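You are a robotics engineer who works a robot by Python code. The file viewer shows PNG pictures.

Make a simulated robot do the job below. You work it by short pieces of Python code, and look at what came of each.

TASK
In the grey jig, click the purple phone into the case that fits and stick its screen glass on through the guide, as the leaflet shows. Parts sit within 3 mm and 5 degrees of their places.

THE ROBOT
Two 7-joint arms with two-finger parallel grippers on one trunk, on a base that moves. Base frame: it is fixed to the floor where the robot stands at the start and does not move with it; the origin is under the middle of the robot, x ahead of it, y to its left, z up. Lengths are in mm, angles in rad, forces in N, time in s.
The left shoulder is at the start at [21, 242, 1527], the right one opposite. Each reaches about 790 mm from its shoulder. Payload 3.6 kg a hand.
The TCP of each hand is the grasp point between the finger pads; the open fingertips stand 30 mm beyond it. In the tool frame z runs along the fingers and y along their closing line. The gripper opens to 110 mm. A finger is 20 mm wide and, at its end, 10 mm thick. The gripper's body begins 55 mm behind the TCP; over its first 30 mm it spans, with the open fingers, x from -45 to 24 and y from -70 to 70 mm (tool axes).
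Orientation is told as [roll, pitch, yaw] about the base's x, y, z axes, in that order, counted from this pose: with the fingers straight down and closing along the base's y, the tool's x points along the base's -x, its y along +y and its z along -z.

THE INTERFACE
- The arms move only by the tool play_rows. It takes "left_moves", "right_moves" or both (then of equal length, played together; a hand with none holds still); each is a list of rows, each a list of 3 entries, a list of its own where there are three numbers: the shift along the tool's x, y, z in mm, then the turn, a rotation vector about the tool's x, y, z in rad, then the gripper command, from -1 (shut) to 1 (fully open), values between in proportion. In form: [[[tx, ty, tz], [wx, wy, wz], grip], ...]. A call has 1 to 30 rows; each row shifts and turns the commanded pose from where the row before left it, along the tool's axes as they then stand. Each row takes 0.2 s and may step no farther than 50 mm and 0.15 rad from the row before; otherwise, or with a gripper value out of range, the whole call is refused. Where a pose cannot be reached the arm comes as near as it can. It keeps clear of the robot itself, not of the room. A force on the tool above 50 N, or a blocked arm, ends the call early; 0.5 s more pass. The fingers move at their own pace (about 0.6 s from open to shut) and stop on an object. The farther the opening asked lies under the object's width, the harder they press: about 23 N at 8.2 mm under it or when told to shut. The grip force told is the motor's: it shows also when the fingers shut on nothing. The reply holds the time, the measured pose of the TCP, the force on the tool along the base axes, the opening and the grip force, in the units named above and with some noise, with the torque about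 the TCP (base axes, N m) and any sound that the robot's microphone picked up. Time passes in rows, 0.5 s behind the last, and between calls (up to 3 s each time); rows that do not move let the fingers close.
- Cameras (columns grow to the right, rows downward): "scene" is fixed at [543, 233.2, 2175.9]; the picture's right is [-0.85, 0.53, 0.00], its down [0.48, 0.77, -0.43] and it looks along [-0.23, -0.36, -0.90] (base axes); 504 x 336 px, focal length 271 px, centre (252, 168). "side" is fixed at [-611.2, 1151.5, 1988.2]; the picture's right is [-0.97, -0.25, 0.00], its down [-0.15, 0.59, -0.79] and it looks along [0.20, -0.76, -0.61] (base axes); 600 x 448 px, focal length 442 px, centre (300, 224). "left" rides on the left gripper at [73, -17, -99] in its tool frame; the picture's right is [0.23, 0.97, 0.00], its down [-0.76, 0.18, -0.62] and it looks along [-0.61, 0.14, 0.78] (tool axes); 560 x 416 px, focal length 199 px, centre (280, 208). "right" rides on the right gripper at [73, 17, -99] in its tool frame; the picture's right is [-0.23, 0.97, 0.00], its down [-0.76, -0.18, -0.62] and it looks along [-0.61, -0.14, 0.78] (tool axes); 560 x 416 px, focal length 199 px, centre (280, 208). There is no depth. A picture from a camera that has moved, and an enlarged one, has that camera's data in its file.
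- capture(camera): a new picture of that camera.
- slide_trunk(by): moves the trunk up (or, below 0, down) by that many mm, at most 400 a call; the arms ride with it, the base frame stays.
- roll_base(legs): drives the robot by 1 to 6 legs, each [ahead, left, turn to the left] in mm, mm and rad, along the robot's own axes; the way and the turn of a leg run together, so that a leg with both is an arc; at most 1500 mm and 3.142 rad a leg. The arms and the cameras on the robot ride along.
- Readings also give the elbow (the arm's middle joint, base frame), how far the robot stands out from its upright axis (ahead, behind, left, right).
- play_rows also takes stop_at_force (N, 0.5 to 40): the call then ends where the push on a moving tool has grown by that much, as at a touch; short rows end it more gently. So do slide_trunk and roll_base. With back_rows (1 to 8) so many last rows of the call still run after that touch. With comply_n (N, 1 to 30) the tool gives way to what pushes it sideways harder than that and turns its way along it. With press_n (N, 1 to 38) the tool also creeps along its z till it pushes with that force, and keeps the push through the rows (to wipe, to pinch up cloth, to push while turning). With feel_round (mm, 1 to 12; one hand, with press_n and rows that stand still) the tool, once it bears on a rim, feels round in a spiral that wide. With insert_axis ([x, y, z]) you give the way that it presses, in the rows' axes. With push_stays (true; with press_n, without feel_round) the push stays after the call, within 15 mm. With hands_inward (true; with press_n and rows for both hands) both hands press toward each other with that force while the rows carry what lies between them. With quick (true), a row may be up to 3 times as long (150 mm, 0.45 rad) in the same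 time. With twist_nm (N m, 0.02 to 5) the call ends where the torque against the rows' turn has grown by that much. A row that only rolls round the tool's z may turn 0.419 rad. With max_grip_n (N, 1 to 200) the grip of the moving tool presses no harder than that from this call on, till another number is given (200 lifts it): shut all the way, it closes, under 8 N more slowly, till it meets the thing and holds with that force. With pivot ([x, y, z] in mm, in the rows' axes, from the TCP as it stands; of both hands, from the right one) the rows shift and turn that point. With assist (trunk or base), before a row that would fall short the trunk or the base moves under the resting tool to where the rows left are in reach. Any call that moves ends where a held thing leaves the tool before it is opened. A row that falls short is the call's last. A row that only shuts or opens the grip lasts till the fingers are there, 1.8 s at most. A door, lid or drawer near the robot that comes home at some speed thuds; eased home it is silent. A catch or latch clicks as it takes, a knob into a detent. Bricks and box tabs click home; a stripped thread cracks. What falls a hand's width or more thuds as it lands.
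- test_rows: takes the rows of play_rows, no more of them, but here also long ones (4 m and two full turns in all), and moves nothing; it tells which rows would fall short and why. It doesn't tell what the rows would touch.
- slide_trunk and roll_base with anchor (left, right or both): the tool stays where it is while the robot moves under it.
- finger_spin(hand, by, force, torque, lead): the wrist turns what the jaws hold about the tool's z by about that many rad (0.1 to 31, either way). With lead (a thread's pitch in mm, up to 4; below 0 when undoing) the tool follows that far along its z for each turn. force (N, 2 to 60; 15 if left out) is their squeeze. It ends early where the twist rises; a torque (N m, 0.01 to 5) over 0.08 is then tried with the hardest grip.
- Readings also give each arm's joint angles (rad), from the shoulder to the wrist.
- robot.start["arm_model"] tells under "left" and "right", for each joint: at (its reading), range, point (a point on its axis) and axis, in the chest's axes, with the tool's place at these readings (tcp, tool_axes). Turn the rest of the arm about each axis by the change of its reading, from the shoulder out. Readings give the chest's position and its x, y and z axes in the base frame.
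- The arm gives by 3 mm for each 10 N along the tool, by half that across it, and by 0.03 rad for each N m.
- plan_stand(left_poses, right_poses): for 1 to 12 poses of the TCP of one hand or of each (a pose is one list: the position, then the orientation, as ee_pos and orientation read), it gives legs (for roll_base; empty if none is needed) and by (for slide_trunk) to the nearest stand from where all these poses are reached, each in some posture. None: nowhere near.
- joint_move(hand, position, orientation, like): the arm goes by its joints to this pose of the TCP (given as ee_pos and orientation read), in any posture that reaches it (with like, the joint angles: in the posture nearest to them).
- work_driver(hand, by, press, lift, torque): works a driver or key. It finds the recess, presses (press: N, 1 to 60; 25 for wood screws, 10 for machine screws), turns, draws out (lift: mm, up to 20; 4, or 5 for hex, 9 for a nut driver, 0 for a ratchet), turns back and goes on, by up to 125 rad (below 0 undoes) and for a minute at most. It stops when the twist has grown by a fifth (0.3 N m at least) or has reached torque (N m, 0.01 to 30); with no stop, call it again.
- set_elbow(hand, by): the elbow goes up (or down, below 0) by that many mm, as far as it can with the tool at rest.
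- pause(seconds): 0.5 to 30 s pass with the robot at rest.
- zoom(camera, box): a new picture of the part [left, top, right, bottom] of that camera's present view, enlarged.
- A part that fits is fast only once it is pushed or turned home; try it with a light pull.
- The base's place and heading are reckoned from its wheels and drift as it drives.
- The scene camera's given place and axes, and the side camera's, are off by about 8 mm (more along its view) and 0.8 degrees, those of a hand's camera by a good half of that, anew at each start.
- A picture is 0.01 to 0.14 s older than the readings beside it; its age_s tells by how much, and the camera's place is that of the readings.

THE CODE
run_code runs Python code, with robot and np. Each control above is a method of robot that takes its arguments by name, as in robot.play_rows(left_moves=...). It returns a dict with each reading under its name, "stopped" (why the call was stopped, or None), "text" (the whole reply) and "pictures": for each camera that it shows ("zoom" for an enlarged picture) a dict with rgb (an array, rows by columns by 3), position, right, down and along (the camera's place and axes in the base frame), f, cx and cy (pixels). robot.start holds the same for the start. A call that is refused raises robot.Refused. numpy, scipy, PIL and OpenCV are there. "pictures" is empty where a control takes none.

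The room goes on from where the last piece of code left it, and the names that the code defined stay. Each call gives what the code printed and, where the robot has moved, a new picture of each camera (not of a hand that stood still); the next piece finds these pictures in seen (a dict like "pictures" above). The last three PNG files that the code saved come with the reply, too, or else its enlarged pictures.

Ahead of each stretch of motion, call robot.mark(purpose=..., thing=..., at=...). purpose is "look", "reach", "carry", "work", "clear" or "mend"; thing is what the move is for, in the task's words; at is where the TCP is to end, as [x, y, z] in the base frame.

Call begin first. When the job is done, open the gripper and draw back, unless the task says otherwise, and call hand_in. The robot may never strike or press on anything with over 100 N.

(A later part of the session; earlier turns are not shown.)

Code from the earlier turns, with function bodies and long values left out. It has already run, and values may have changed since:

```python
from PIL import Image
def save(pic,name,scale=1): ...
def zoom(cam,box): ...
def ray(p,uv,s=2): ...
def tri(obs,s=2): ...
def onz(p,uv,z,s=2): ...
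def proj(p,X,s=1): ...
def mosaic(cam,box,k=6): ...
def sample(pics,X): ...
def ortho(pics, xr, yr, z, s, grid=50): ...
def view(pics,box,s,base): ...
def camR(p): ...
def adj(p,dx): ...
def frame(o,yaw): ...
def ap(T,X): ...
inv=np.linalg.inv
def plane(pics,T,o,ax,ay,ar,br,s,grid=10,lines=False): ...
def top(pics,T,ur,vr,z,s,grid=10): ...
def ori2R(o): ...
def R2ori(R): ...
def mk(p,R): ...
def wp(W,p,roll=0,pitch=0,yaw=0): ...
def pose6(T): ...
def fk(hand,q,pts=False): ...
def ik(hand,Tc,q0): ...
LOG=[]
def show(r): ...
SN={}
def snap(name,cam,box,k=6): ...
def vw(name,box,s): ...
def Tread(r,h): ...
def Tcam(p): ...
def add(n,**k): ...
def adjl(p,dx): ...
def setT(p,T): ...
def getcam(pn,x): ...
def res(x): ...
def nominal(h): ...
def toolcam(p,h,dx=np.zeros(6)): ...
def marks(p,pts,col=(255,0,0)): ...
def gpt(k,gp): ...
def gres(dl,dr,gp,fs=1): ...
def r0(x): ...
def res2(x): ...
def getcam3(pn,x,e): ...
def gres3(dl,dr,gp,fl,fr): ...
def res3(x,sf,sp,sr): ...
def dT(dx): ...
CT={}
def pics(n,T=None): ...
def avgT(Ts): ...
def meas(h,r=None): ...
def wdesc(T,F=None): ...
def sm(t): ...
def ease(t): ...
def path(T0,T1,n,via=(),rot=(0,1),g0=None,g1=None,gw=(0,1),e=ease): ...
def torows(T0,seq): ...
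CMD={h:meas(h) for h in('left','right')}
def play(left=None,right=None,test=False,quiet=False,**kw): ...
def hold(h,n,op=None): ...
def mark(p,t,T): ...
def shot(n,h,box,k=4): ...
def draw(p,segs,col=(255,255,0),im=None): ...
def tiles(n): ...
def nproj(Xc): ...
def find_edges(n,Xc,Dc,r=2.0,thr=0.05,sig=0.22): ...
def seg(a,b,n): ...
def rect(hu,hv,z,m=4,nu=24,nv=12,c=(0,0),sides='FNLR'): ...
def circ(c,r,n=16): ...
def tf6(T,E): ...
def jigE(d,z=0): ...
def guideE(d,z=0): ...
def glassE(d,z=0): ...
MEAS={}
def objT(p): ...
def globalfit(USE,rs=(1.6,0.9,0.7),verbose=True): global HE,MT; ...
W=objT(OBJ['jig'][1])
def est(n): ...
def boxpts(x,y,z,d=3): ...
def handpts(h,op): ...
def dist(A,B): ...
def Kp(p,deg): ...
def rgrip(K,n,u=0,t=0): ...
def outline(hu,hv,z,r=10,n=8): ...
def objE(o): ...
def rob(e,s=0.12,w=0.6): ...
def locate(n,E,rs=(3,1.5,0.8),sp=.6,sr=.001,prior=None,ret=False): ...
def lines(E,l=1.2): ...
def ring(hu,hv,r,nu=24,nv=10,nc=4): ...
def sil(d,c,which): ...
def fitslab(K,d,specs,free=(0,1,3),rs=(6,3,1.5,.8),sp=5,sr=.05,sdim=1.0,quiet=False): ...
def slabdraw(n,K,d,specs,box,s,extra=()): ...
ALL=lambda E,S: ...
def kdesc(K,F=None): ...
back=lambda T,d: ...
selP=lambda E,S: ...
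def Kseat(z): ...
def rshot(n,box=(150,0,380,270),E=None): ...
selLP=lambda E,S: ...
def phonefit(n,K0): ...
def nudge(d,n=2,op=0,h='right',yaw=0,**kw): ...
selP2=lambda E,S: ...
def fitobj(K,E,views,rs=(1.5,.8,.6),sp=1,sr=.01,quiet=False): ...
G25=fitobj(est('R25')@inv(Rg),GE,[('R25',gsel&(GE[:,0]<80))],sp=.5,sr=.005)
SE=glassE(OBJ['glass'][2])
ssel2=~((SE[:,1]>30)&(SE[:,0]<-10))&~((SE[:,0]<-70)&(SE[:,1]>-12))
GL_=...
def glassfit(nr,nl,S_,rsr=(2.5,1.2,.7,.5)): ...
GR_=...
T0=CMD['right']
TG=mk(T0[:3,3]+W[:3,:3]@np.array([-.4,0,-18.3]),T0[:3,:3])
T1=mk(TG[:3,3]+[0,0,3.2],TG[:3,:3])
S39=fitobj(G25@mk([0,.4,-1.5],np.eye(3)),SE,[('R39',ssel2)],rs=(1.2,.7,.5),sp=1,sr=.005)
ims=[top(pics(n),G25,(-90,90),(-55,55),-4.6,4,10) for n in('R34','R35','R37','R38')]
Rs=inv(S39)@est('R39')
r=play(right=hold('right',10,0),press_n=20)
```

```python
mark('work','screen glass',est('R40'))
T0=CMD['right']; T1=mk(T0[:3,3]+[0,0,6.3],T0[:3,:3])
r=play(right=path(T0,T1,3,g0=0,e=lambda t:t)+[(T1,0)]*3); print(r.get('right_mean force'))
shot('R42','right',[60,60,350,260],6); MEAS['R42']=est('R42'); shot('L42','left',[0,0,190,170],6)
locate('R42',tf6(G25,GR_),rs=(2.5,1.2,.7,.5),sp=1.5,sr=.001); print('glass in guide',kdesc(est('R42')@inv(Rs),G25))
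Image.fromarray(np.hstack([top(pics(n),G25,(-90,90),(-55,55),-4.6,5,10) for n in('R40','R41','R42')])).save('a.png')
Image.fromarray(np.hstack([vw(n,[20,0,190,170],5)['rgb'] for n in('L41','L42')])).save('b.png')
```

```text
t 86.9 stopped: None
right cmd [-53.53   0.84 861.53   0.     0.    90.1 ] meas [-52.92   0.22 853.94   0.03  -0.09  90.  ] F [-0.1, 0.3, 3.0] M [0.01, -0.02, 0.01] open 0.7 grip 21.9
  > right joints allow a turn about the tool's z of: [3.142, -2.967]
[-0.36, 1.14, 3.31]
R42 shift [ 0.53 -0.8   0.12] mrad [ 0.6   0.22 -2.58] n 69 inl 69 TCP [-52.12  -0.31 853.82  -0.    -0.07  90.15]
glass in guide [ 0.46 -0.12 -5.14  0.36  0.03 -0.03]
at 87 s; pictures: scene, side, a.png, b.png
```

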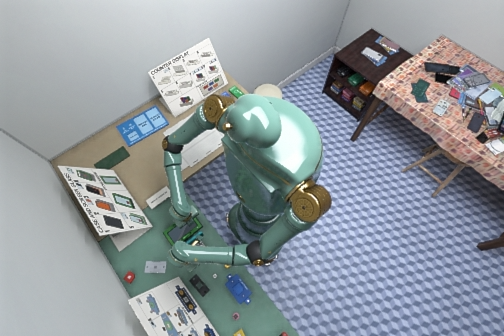

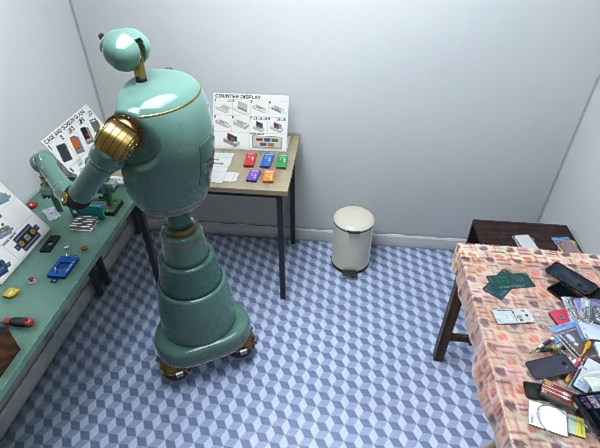

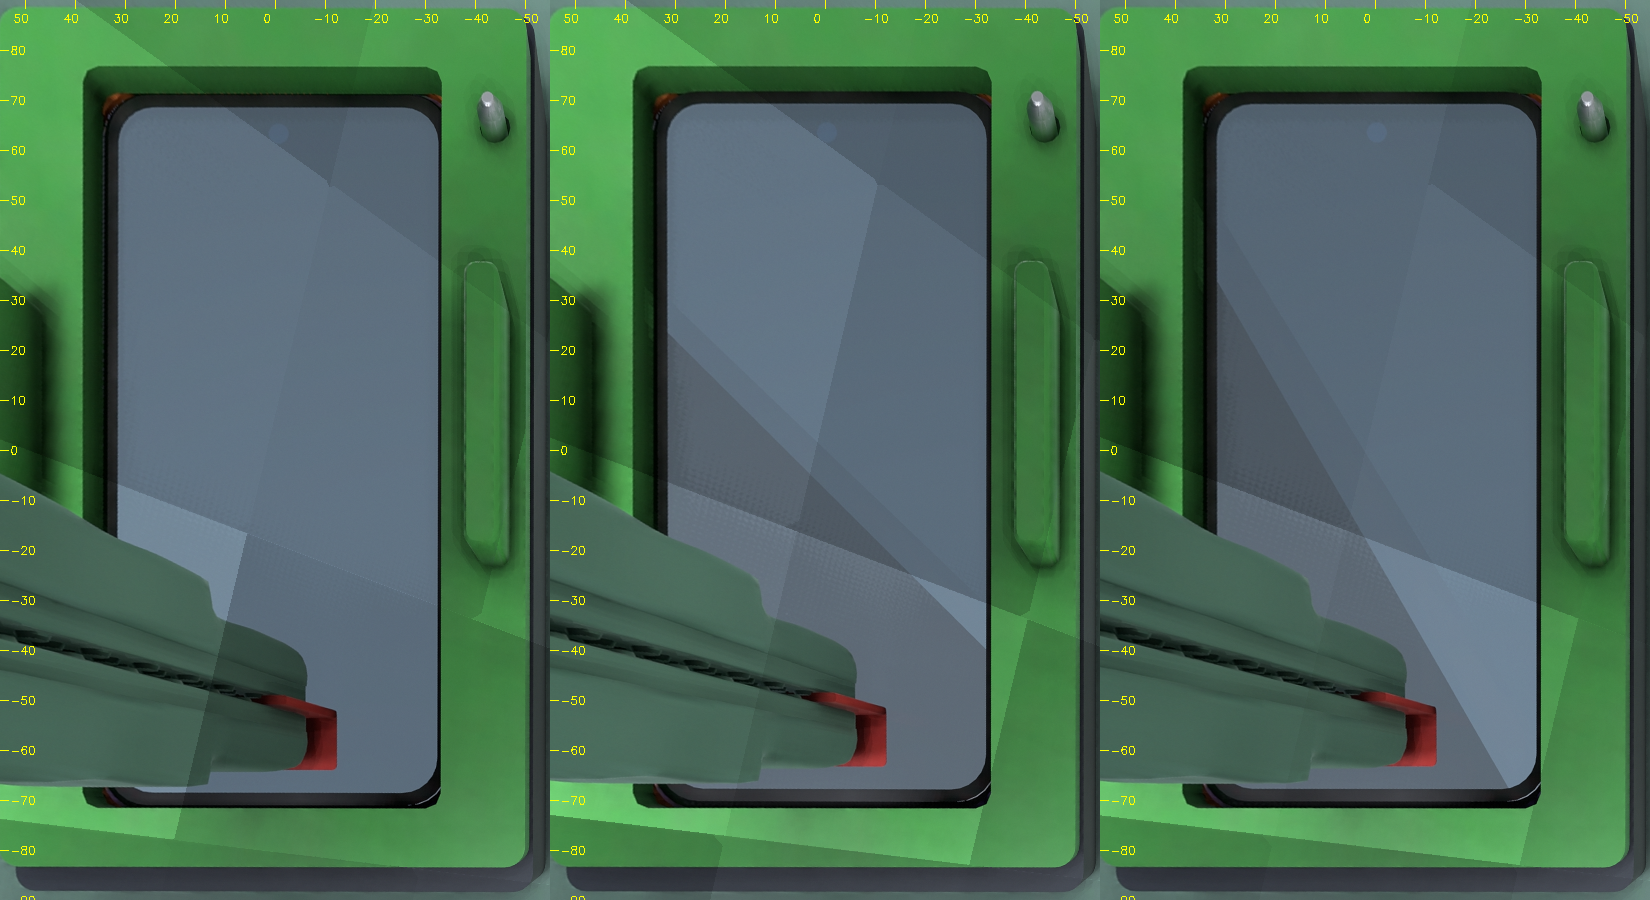

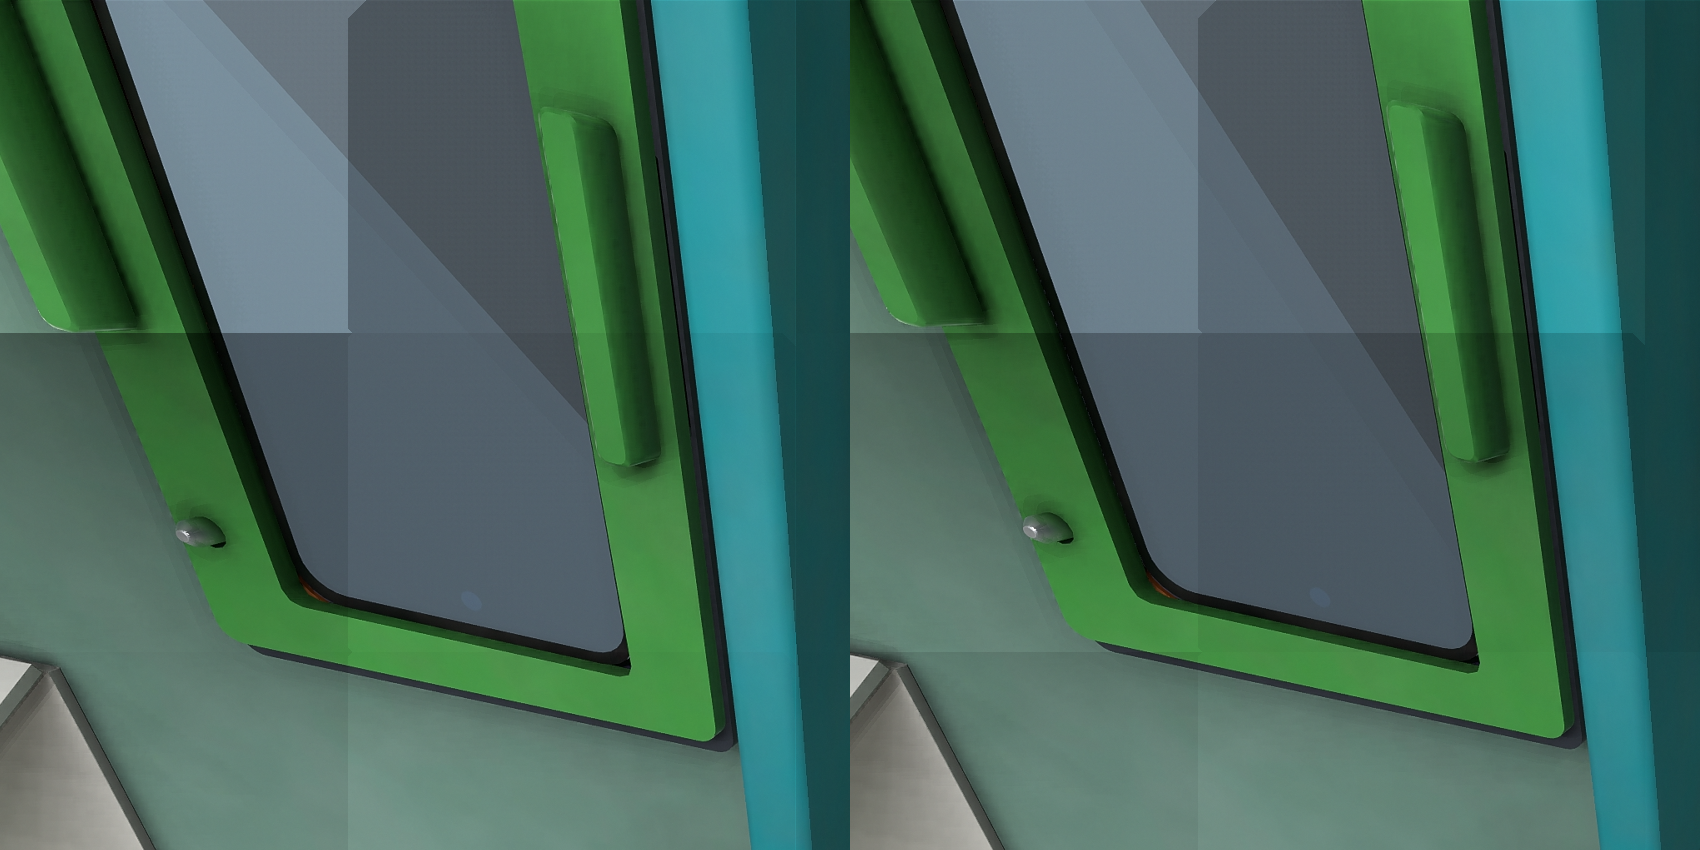

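```python
print(wdesc(CMD['right']), wdesc(CMD['left']))
print(LOG[-1]['text'] if isinstance(LOG[-1],dict) and 'text' in LOG[-1] else type(LOG[-1]))
```

```text
[-53.53   0.84 861.53   0.     0.    90.1 ] [ 40. 178. 955.  -0.   0.   0.]
time: 86.9
left_ee_pos: [689.8, -27.4, 954.9]
left_orientation: [-0.007, 0.003, 0.146]
left_contact_force: [-0.1, -0.8, -0.3]
left_mean force: [0.07, 0.16, -0.2]
left_wrist_torque: [0.02, -0.01, -0.01]
left_opening: 29.9
left_finger_force: 0.1
left_joint angles: [0.7, 0.014, -0.764, 1.253, 1.216, -2.161, 1.484]
left_elbow: [442.6, 126.2, 1121.1]
right_ee_pos: [625.7, -215.1, 853.4]
right_orientation: [0.001, -0.002, 1.718]
right_contact_force: [-0.1, 0.3, 3.0]
right_mean force: [-0.36, 1.14, 3.31]
right_wrist_torque: [0.01, -0.02, 0.01]
right_opening: 0.7
right_finger_force: 21.9
right_joint angles: [0.782, 0.499, -1.443, 1.532, 1.288, -1.518, -0.038]
right_elbow: [518.1, -464.2, 1146.4]
right joints allow a turn about the tool's z of: [3.142, -2.967]
trunk travel left (down, up): [-470.0, 293.0]
robot x, y, heading: [236.8, -134.5, 0.141]
stands out: [518.0, 307.0, 308.0, 434.0]
chest position: [250.1, -131.8, 1356.9]
chest axes: [[0.9893, 0.1405, -0.0387], [-0.1406, 0.9901, 0.0], [0.0383, 0.0055, 0.9992]]
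at 87 s; pictures: none, as the robot has not moved
```

```python
T1=CMD['right'].copy(); T1[:3,3]+=W[:3,:3]@np.array([0,0,4.0])
Tm=meas('right'); Tm[:3,3]+=np.array([0,0,2.8])
mark('work','screen glass (light pull)',Tm)
seq=path(CMD['right'],T1,4,g0=0,e=lambda t:t)
seq+= [seq[-1]]*4
r=play(right=seq,stop_at_force=7)
print(r.get('right_mean force'))
shot('R43','right',[60,60,350,260],6); MEAS['R43']=est('R43')
shot('L43','left',[0,0,190,170],6)
print(wdesc(MEAS['R43']))
from PIL import Image
def two(a,b,name):
    A=SN[a]; B=SN[b]
    print(A.keys())
two('R42','R43','x')
```

```text
t 88.7 stopped: None
right cmd [-53.53   0.84 865.53   0.     0.    90.1 ] meas [-53.88   0.21 857.64   0.09  -0.09  90.  ] F [-0.3, -0.3, -0.7] M [-0.01, 0.02, 0.04] open 0.7 grip 22.4
  > right joints allow a turn about the tool's z of: [3.142, -2.967]
[-0.02, 0.76, -0.02]
[-53.88   0.21 857.64   0.09  -0.09  90.  ]
dict_keys(['cam', 'base', 'pics', 'box', 'k', 'read', 'cmd', 'lin'])
at 89 s; pictures: scene, side, 1400_zoom.png, 1401_zoom.png, 1402_zoom.png
```

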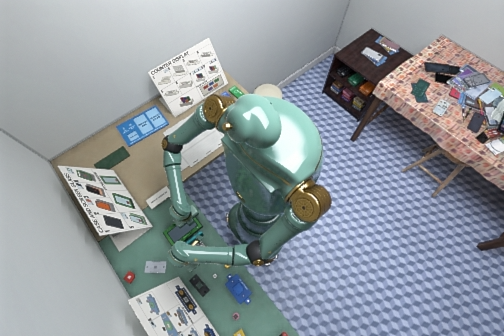

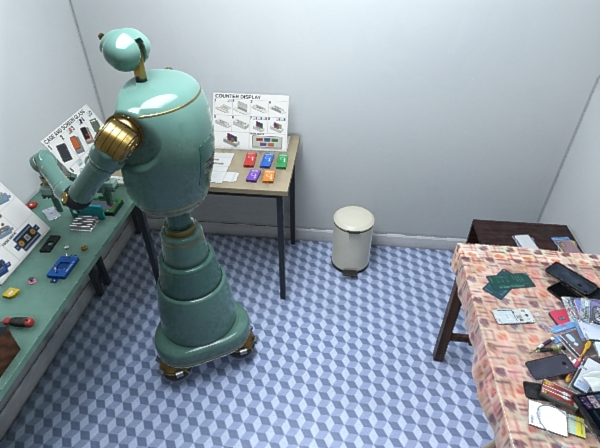

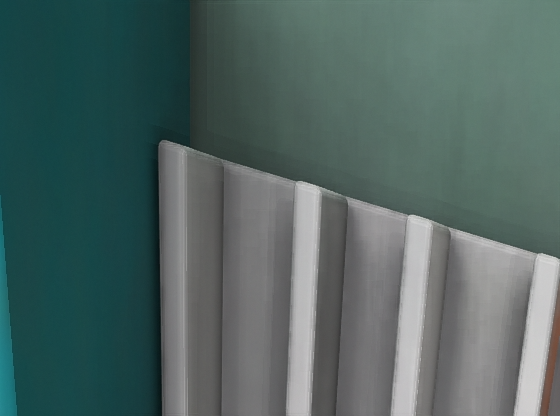

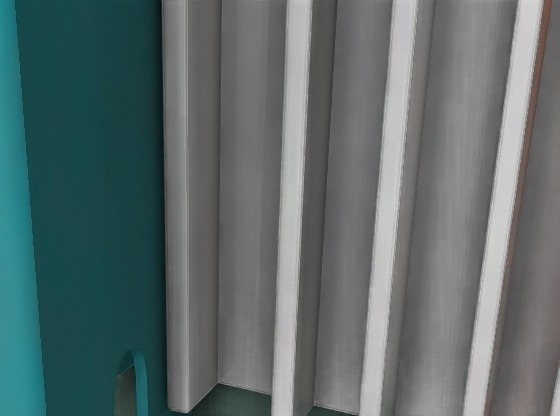

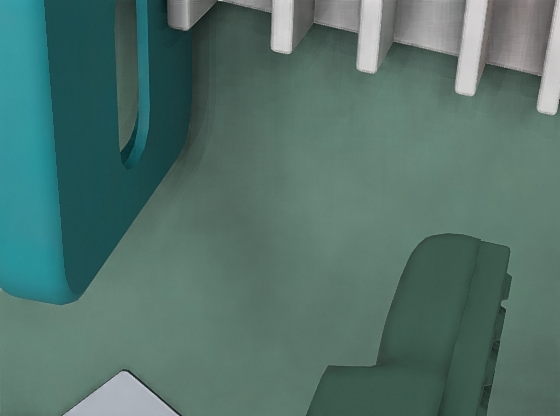

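```python
a=vw('R42',[60,60,350,260],4)['rgb']; b=vw('R43',[60,60,350,260],4)['rgb']
Image.fromarray(np.vstack([a,b]).astype(np.uint8)).save('r4243.png')
a=vw('L42',[0,0,190,170],4)['rgb']; b=vw('L43',[0,0,190,170],4)['rgb']
Image.fromarray(np.hstack([a,b]).astype(np.uint8)).save('l4243.png')
print(wdesc(MEAS['R42']),wdesc(MEAS['R43']))
try:
    print(locate('R43',tf6(G25,GR_),rs=(2.5,1.2,.7,.5),sp=1.5,sr=.001))
except Exception as e: print(e)
print(wdesc(MEAS['R43']))
```

```text
[-52.92   0.22 853.94   0.03  -0.09  90.  ] [-53.88   0.21 857.64   0.09  -0.09  90.  ]
R43 shift [ 0.87 -1.26  1.56] mrad [ 0.15  0.59 -1.82] n 69 inl 69 TCP [-52.63  -0.66 856.07   0.08  -0.05  90.1 ]
None
[-53.88   0.21 857.64   0.09  -0.09  90.  ]
at 89 s; pictures: r4243.png, l4243.png
```

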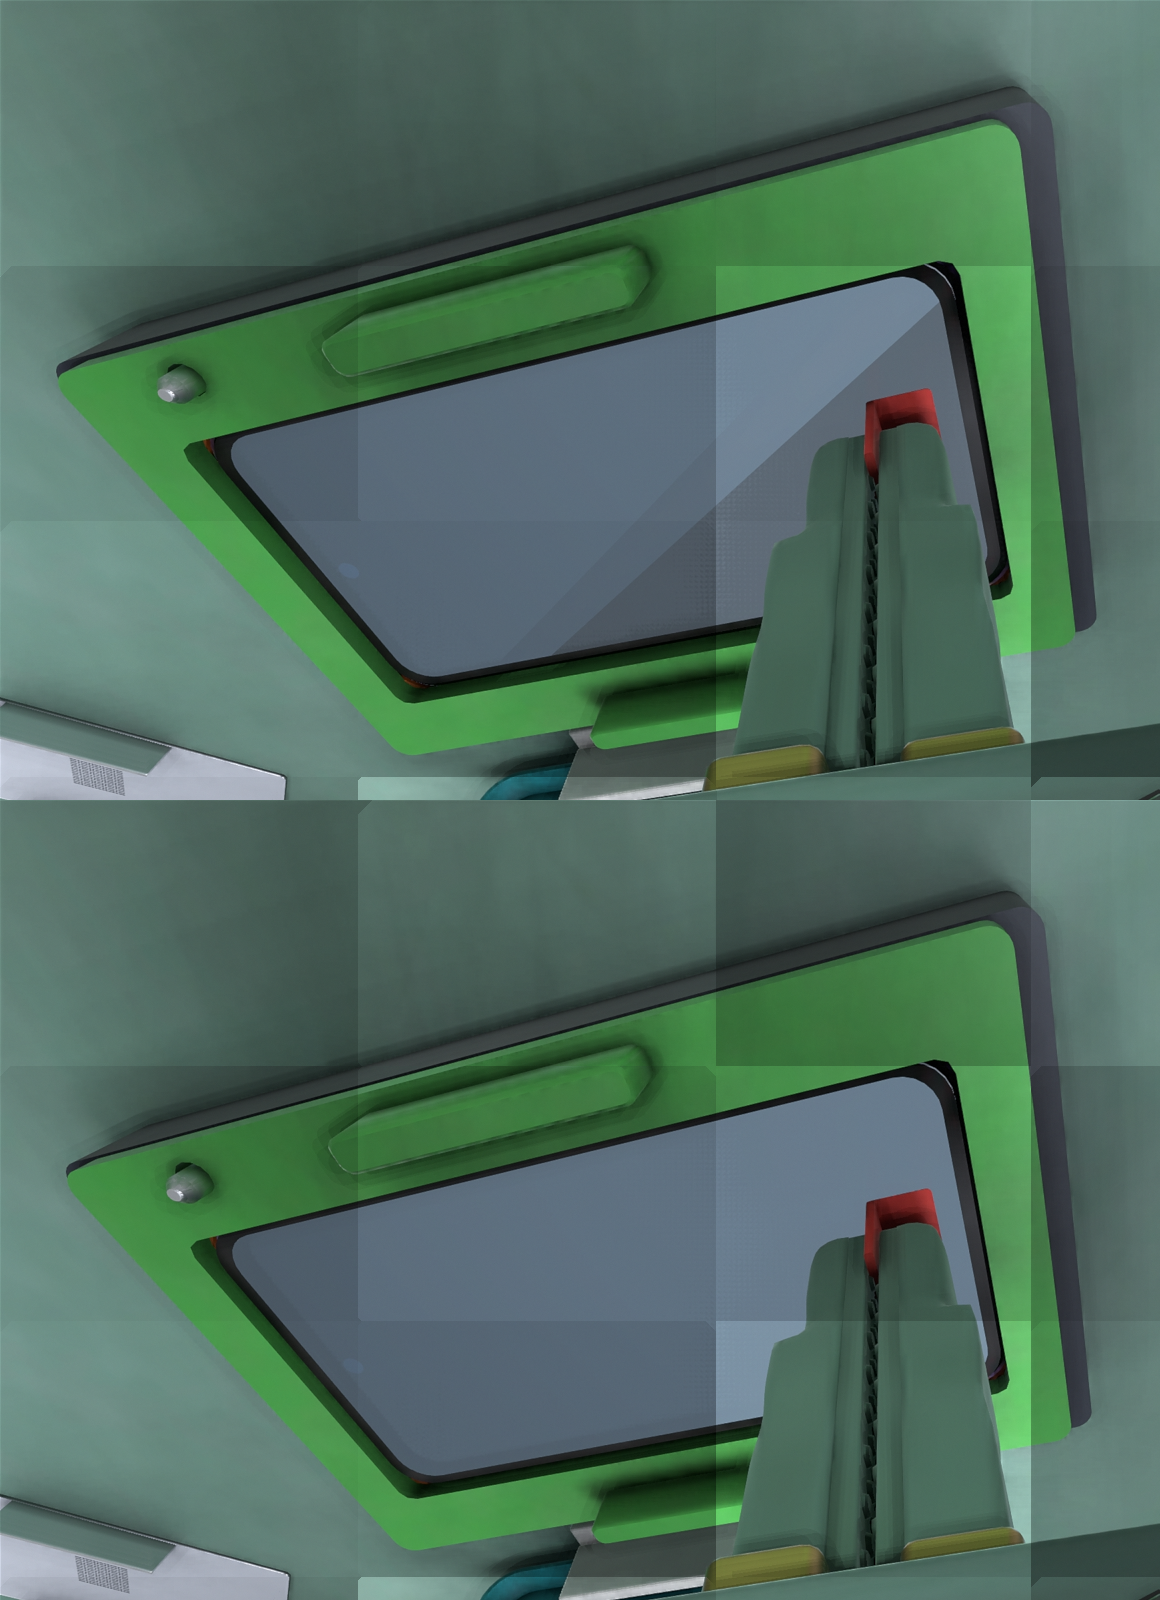

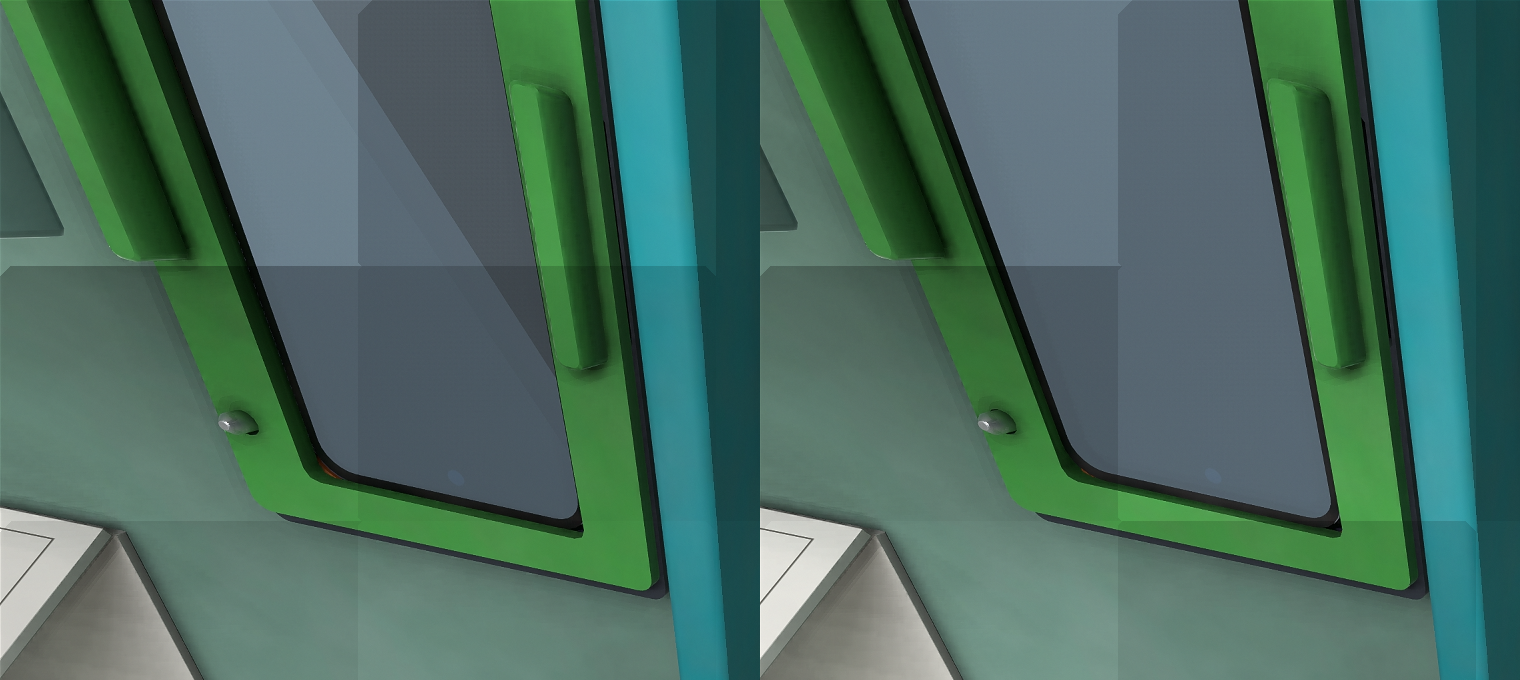

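```python
print(list(SN.keys()))
for i,r in enumerate(LOG):
    if r['time']>45:
        ex=[l for l in r['text'].split('\n') if not l.startswith(('time','left_','right_','trunk','robot x','stands','chest','right joints','left joints'))]
        T=Tread(r,'right')
        print(i,r['time'],wdesc(T),r['right_contact_force'],r.get('right_mean force'),r['right_wrist_torque'],r['right_opening'],ex)
for k,v in SN.items():
    if 'read' in v: print(k,v['read']['time'],v['box'],v['k'])
```

```text
['L1', 'R1', 'L2', 'R2', 'Lg', 'Rg', 'L3', 'R3', 'L4', 'R4', 'R5', 'L5', 'R6', 'L6', 'R7', 'L7', 'R8', 'R9', 'L10', 'R10', 'L11', 'R11', 'L12', 'R13', 'L13', 'R13s', 'R14', 'L14', 'R14s', 'R15', 'R15s', 'R16', 'R16s', 'L16', 'R17', 'R17s', 'R18', 'R18s', 'R19', 'R19s', 'L19', 'R20', 'R20s', 'L20', 'R21', 'R21s', 'L21', 'R22', 'R23', 'R24', 'R24s', 'L24', 'R25', 'L25', 'R26', 'R27', 'R28', 'L28', 'R29', 'L29', 'R30', 'L30', 'R31', 'L31', 'R32', 'L32', 'R33', 'L33', 'R34', 'L34', 'R35', 'L35', 'R36', 'L36', 'R37', 'L37', 'R38', 'L38', 'R39', 'L39', 'R40', 'R41', 'L41', 'R42', 'L42', 'R43', 'L43']
22 46.5 [ -1.14  -0.92 848.2    0.11   0.11  -0.28] [-4.8, -4.1, 23.9] [-3.52, -2.92, 19.29] [-0.13, 0.05, -0.01] 29.9 ['heard: snap']
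23 48.6 [  -0.6  -124.33  848.9     0.11   -0.06    1.67] [0.3, -0.3, 0.4] None [0.02, 0.01, 0.04] 103.7 []
24 50.6 [  -0.36 -126.79  836.5     0.17    0.11    2.24] [0.7, -0.4, -0.1] None [0.01, 0.02, 0.02] 95.3 []
25 53.1 [  0.19  -0.11 866.7    0.17   0.06   0.41] [0.0, 0.7, -1.3] None [0.0, 0.0, -0.01] 95.3 []
26 55.6 [  0.81  -0.7  854.3    0.17   0.06   0.41] [-0.2, -0.7, 1.7] None [0.1, 0.08, 0.01] 95.3 ["stopped in row 8 (right hand): the force on the tool changed by as much as was asked; the commanded pose now lies on the row's line, as far along as the tool got"]
27 56.2 [  0.13  -1.21 854.4    0.29   0.06   0.41] [-0.8, 0.2, 0.6] [-0.41, 0.1, 0.63] [0.0, -0.01, 0.02] 105.1 []
28 60.0 [ -52.62 -228.54  869.5    -0.23    0.     89.84] [-0.2, 0.0, -0.2] None [-0.01, -0.02, 0.01] 18.2 []
29 62.0 [ -53.73 -225.14  847.5    -0.11    0.     89.96] [0.2, 1.6, -0.4] None [-0.03, 0.02, -0.03] 0.6 []
30 65.3 [-53.65   2.2  864.6   -0.06   0.06  90.07] [0.3, -0.6, 0.2] None [-0.01, 0.01, -0.01] 0.6 []
31 66.2 [-52.61   1.04 861.4   -0.06   0.06  89.96] [0.7, -0.8, 0.0] None [0.02, -0.01, -0.03] 0.6 []
32 67.1 [-52.93   0.27 859.5   -0.     0.06  90.47] [0.4, 1.0, -1.3] None [0.01, 0.03, -0.01] 0.6 []
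33 68.2 [-53.98   0.63 859.6   -0.     0.06  90.47] [-0.1, 0.8, 0.5] None [-0.04, 0.02, 0.01] 0.6 ["stopped in row 3 (right hand): the force on the tool changed by as much as was asked; the commanded pose now lies on the row's line, as far along as the tool got"]
34 69.1 [-54.42   1.1  859.5    0.     0.11  90.59] [0.5, -0.7, 1.2] None [-0.08, -0.02, -0.01] 0.6 []
35 70.0 [-53.1    2.52 858.7    0.     0.11  90.13] [0.7, -0.1, 0.3] None [-0.01, 0.04, -0.01] 0.6 []
36 71.7 [-54.26   2.19 853.8    0.     0.11  90.13] [-0.1, -0.1, 1.0] None [0.01, -0.01, 0.01] 0.6 []
37 73.0 [-53.93   2.34 853.5   -0.11   0.11  90.13] [-1.2, 0.1, 8.4] [-1.59, -1.29, 8.9] [-0.04, 0.0, -0.03] 0.6 []
38 73.8 [-54.11   1.16 851.8   -0.11   0.11  90.13] [0.0, -0.2, 0.0] None [0.01, 0.02, -0.03] 9.2 []
39 75.9 [  0.06  -1.   851.     0.34  -0.11  90.02] [-0.1, 0.3, -0.2] None [0.04, 0.02, 0.0] 9.2 []
40 77.4 [ -0.92   0.56 848.6    0.23  -0.06  89.96] [-3.0, -3.8, 20.2] [-2.8, -3.1, 16.42] [-0.15, 0.06, -0.05] 9.1 []
41 79.3 [-52.24   2.19 873.     0.06   0.    89.9 ] [0.6, 0.2, 0.3] None [0.01, 0.04, -0.01] 14.2 []
42 81.0 [-52.92   1.69 855.2    0.11   0.    89.9 ] [-0.1, -1.1, 0.7] None [0.04, 0.0, 0.01] 0.7 []
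43 82.3 [-51.86   2.04 859.3    0.11   0.    89.9 ] [-0.3, -0.6, -0.2] [-0.23, 0.07, -0.1] [0.02, 0.0, 0.0] 0.7 []
44 83.4 [-53.7    0.49 855.     0.11   0.    89.9 ] [-0.1, 0.0, 0.1] None [-0.02, -0.01, -0.01] 0.7 []
45 85.6 [-52.63   0.23 853.1   -0.29   0.    90.02] [-1.9, -2.1, 19.0] [-1.61, -2.56, 18.27] [-0.08, 0.0, 0.0] 0.7 ['heard: pop']
46 86.9 [-52.56   0.02 853.4    0.06  -0.11  90.02] [-0.1, 0.3, 3.0] [-0.36, 1.14, 3.31] [0.01, -0.02, 0.01] 0.7 []
47 88.7 [-54.23   0.37 857.5    0.17  -0.11  90.02] [-0.3, -0.3, -0.7] [-0.02, 0.76, -0.02] [-0.01, 0.02, 0.04] 0.7 []
L3 7.9 [0, 0, 400, 270] 4
R3 7.9 [20, 0, 500, 270] 4
L4 13.0 [0, 0, 400, 270] 4
R4 13.0 [0, 0, 480, 340] 4
R5 15.2 [0, 0, 480, 340] 4
L5 15.2 [150, 0, 400, 270] 4
R6 19.7 [0, 0, 560, 300] 4
L6 19.7 [0, 0, 330, 230] 4
R7 21.3 [0, 0, 480, 280] 4
R8 22.2 [0, 0, 480, 280] 4
R9 23.1 [0, 0, 480, 280] 4
L10 25.9 [0, 0, 400, 270] 4
R10 25.9 [20, 0, 500, 270] 4
L11 27.5 [0, 0, 330, 270] 4
R13 31.5 [0, 0, 480, 340] 4
L13 31.5 [150, 0, 400, 270] 4
R14 33.6 [0, 0, 480, 340] 4
L14 33.6 [150, 0, 400, 270] 4
R15 34.6 [0, 0, 480, 340] 4
R16 39.5 [0, 0, 480, 280] 4
L16 39.5 [0, 0, 200, 200] 6
R17 40.7 [0, 0, 480, 280] 4
R18 41.3 [0, 0, 480, 280] 4
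R19 42.6 [0, 0, 480, 280] 4
R20 43.7 [0, 0, 480, 280] 4
R21 46.5 [0, 0, 480, 280] 4
R22 48.6 [0, 0, 560, 280] 4
R23 50.6 [0, 0, 560, 280] 4
R24 53.1 [0, 0, 480, 280] 4
L24 53.1 [0, 0, 200, 200] 6
R25 55.6 [0, 0, 480, 280] 4
L25 55.6 [20, 0, 200, 200] 6
R26 60.0 [0, 0, 560, 300] 4
R27 62.0 [60, 60, 380, 270] 6
R28 65.3 [40, 40, 400, 290] 6
L28 65.3 [0, 0, 200, 200] 6
R29 66.2 [60, 60, 350, 260] 6
L29 66.2 [0, 0, 190, 170] 6
R30 67.1 [60, 60, 350, 260] 6
L30 67.1 [0, 0, 190, 170] 6
R31 68.2 [60, 60, 350, 260] 6
L31 68.2 [0, 0, 190, 170] 6
R32 69.1 [60, 60, 350, 260] 6
L32 69.1 [0, 0, 190, 170] 6
R33 70.0 [60, 60, 350, 260] 6
L33 70.0 [0, 0, 190, 170] 6
R34 71.7 [60, 60, 350, 260] 6
L34 71.7 [0, 0, 190, 170] 6
R35 73.0 [60, 60, 350, 260] 6
L35 73.0 [0, 0, 190, 170] 6
R36 77.4 [60, 60, 440, 290] 5
L36 77.4 [0, 0, 190, 170] 6
R37 79.3 [60, 60, 400, 270] 6
L37 79.3 [0, 0, 190, 170] 6
R38 81.0 [60, 60, 350, 260] 6
L38 81.0 [0, 0, 190, 170] 6
R39 82.3 [60, 60, 350, 260] 6
L39 82.3 [0, 0, 190, 170] 6
R40 83.4 [60, 60, 350, 260] 6
R41 85.6 [60, 60, 350, 260] 6
L41 85.6 [0, 0, 190, 170] 6
R42 86.9 [60, 60, 350, 260] 6
L42 86.9 [0, 0, 190, 170] 6
R43 88.7 [60, 60, 350, 260] 6
L43 88.7 [0, 0, 190, 170] 6
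at 89 s; pictures: none, as the robot has not moved
```

```python
names=['L28','L29','L34','L35','L36','L37','L39','L41','L42','L43']
ims=[]
from PIL import ImageDraw
for n in names:
    a=vw(n,[70,95,160,145],8)['rgb'].astype(float)
    a=np.clip((a/ np.median(a[:100,300:400].reshape(-1,3),0).mean())*110,0,255)
    im=Image.fromarray(a.astype(np.uint8)); ImageDraw.Draw(im).text((5,5),n,fill=(255,255,0)); ims.append(np.array(im))
rows=[np.hstack(ims[i:i+2]) for i in range(0,10,2)]
Image.fromarray(np.vstack(rows)).save('dots.png')
for i in range(17,23):
    r=LOG[i]; print(i,r['time'],wdesc(Tread(r,'right')),r['right_contact_force'],r['right_opening'],r['stopped'])
```

```text
17 40.7 [  1.04  -0.54 854.1    0.11   0.11  -0.34] [-0.1, 0.1, 0.4] 71.4 None
18 41.3 [  0.1    0.62 852.8    0.23   0.11  -0.34] [-0.5, 0.9, 0.4] 71.4 None
19 42.6 [ -0.94   0.46 848.1    0.11   0.11  -0.34] [0.6, -0.2, -0.7] 71.4 None
20 43.7 [ -1.07   1.6  848.     0.11   0.11  -0.23] [-0.3, 1.1, 3.9] 79.5 None
21 44.7 [ -1.63  -1.46 853.1    0.11   0.29  -0.28] [-1.1, -0.1, 0.3] 29.5 None
22 46.5 [ -1.14  -0.92 848.2    0.11   0.11  -0.28] [-4.8, -4.1, 23.9] 29.9 None
at 89 s; pictures: dots.png
```

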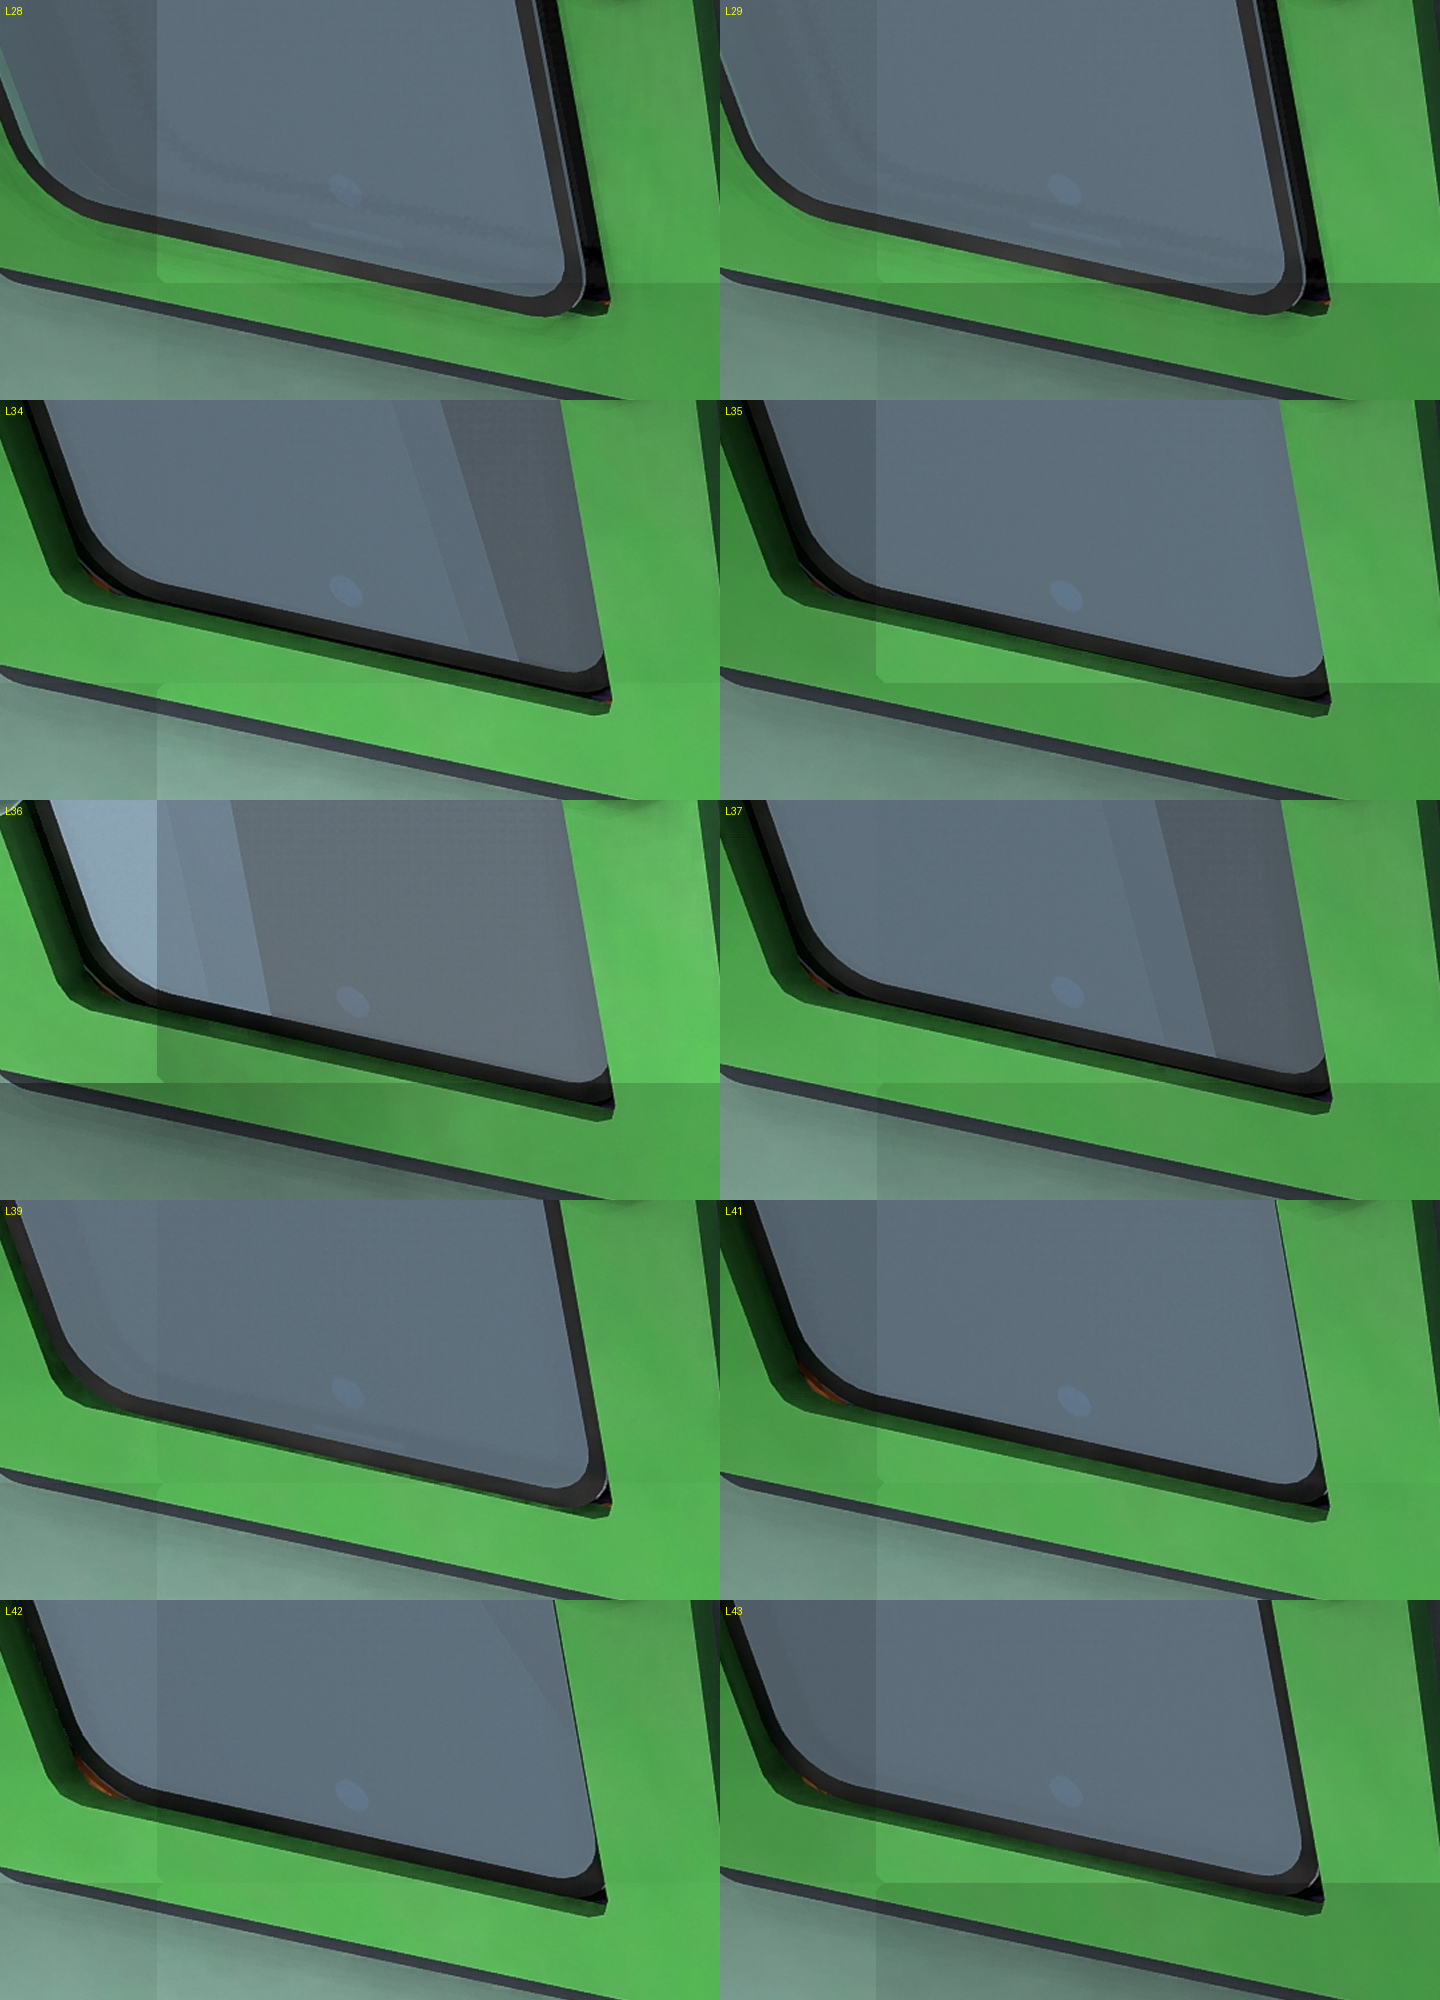

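```python
for n in ['L19','L20','L21','L24','L25']: print(n,SN[n]['box'],SN[n]['k'])
names=['L19','L20','L21','L24','L25','L43']
ims=[]
for n in names:
    a=vw(n,[45,85,175,160],6)['rgb'].astype(float)
    a=255*(np.clip(a/255,0,1)**0.75)
    im=Image.fromarray(a.astype(np.uint8)); ImageDraw.Draw(im).text((5,5),n,fill=(255,255,0)); ims.append(np.array(im))
rows=[np.hstack(ims[i:i+2]) for i in range(0,6,2)]
Image.fromarray(np.vstack(rows)).save('dots2.png')
```

```text
L19 [100, 0, 180, 160] 6
L20 [100, 0, 180, 160] 6
L21 [20, 0, 180, 160] 6
L24 [0, 0, 200, 200] 6
L25 [20, 0, 200, 200] 6
at 89 s; pictures: dots2.png
```

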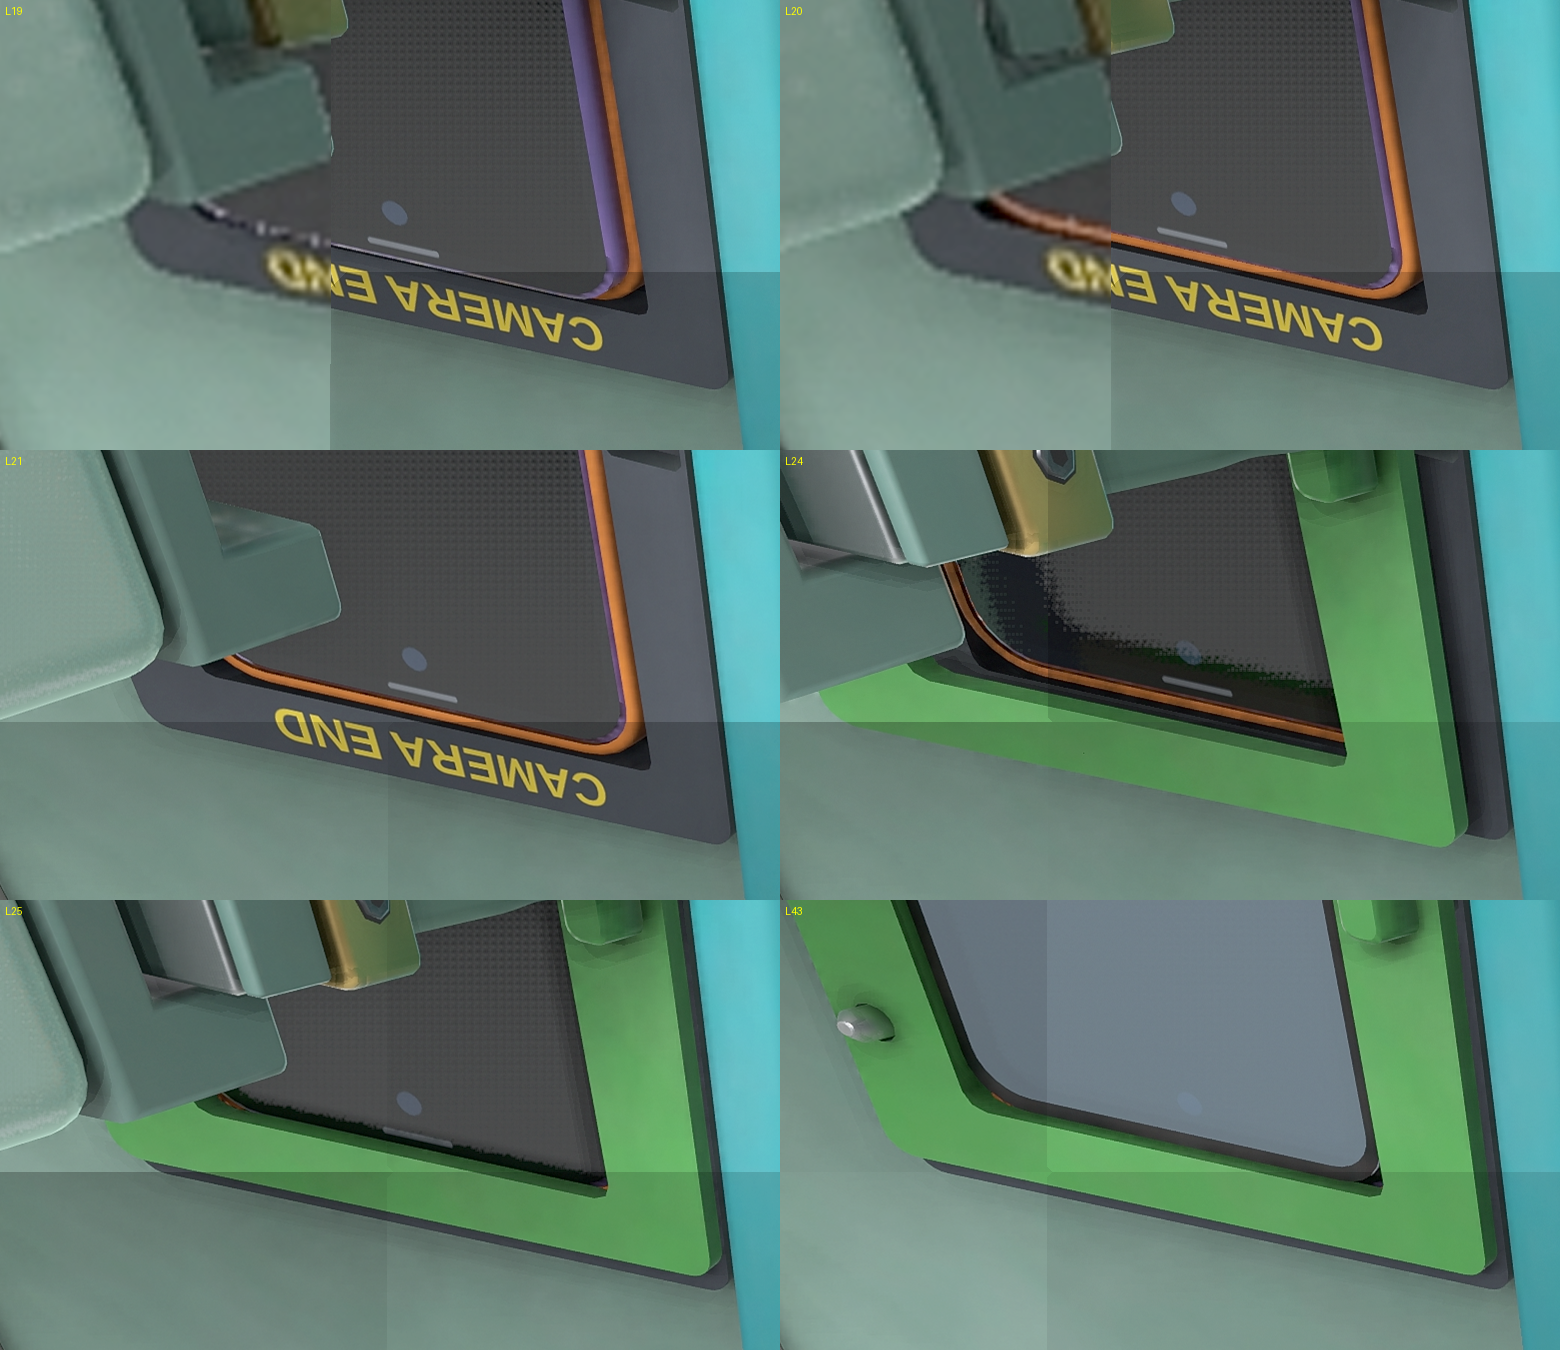

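```python
names=['R34','R35','R36','R37','R38','R40','R41','R42']
ims=[]
for n in names:
    a=top(pics(n),G25,(-80,80),(-42,42),-4.6,5,10)
    a=np.asarray(a['rgb'] if isinstance(a,dict) else a)
    print(n,a.shape)
    im=Image.fromarray(a.astype(np.uint8)); ImageDraw.Draw(im).text((25,25),n,fill=(255,255,0)); ims.append(np.array(im))
if ims[0].shape[0]>ims[0].shape[1]:
    M=np.vstack([np.hstack(ims[:4]),np.hstack(ims[4:])])
else:
    M=np.vstack([np.hstack(ims[i:i+2]) for i in range(0,8,2)])
Image.fromarray(M).save('tops.png')
```

```text
R34 (800, 420, 3)
R35 (800, 420, 3)
R36 (800, 420, 3)
R37 (800, 420, 3)
R38 (800, 420, 3)
R40 (800, 420, 3)
R41 (800, 420, 3)
R42 (800, 420, 3)
at 89 s; pictures: tops.png
```

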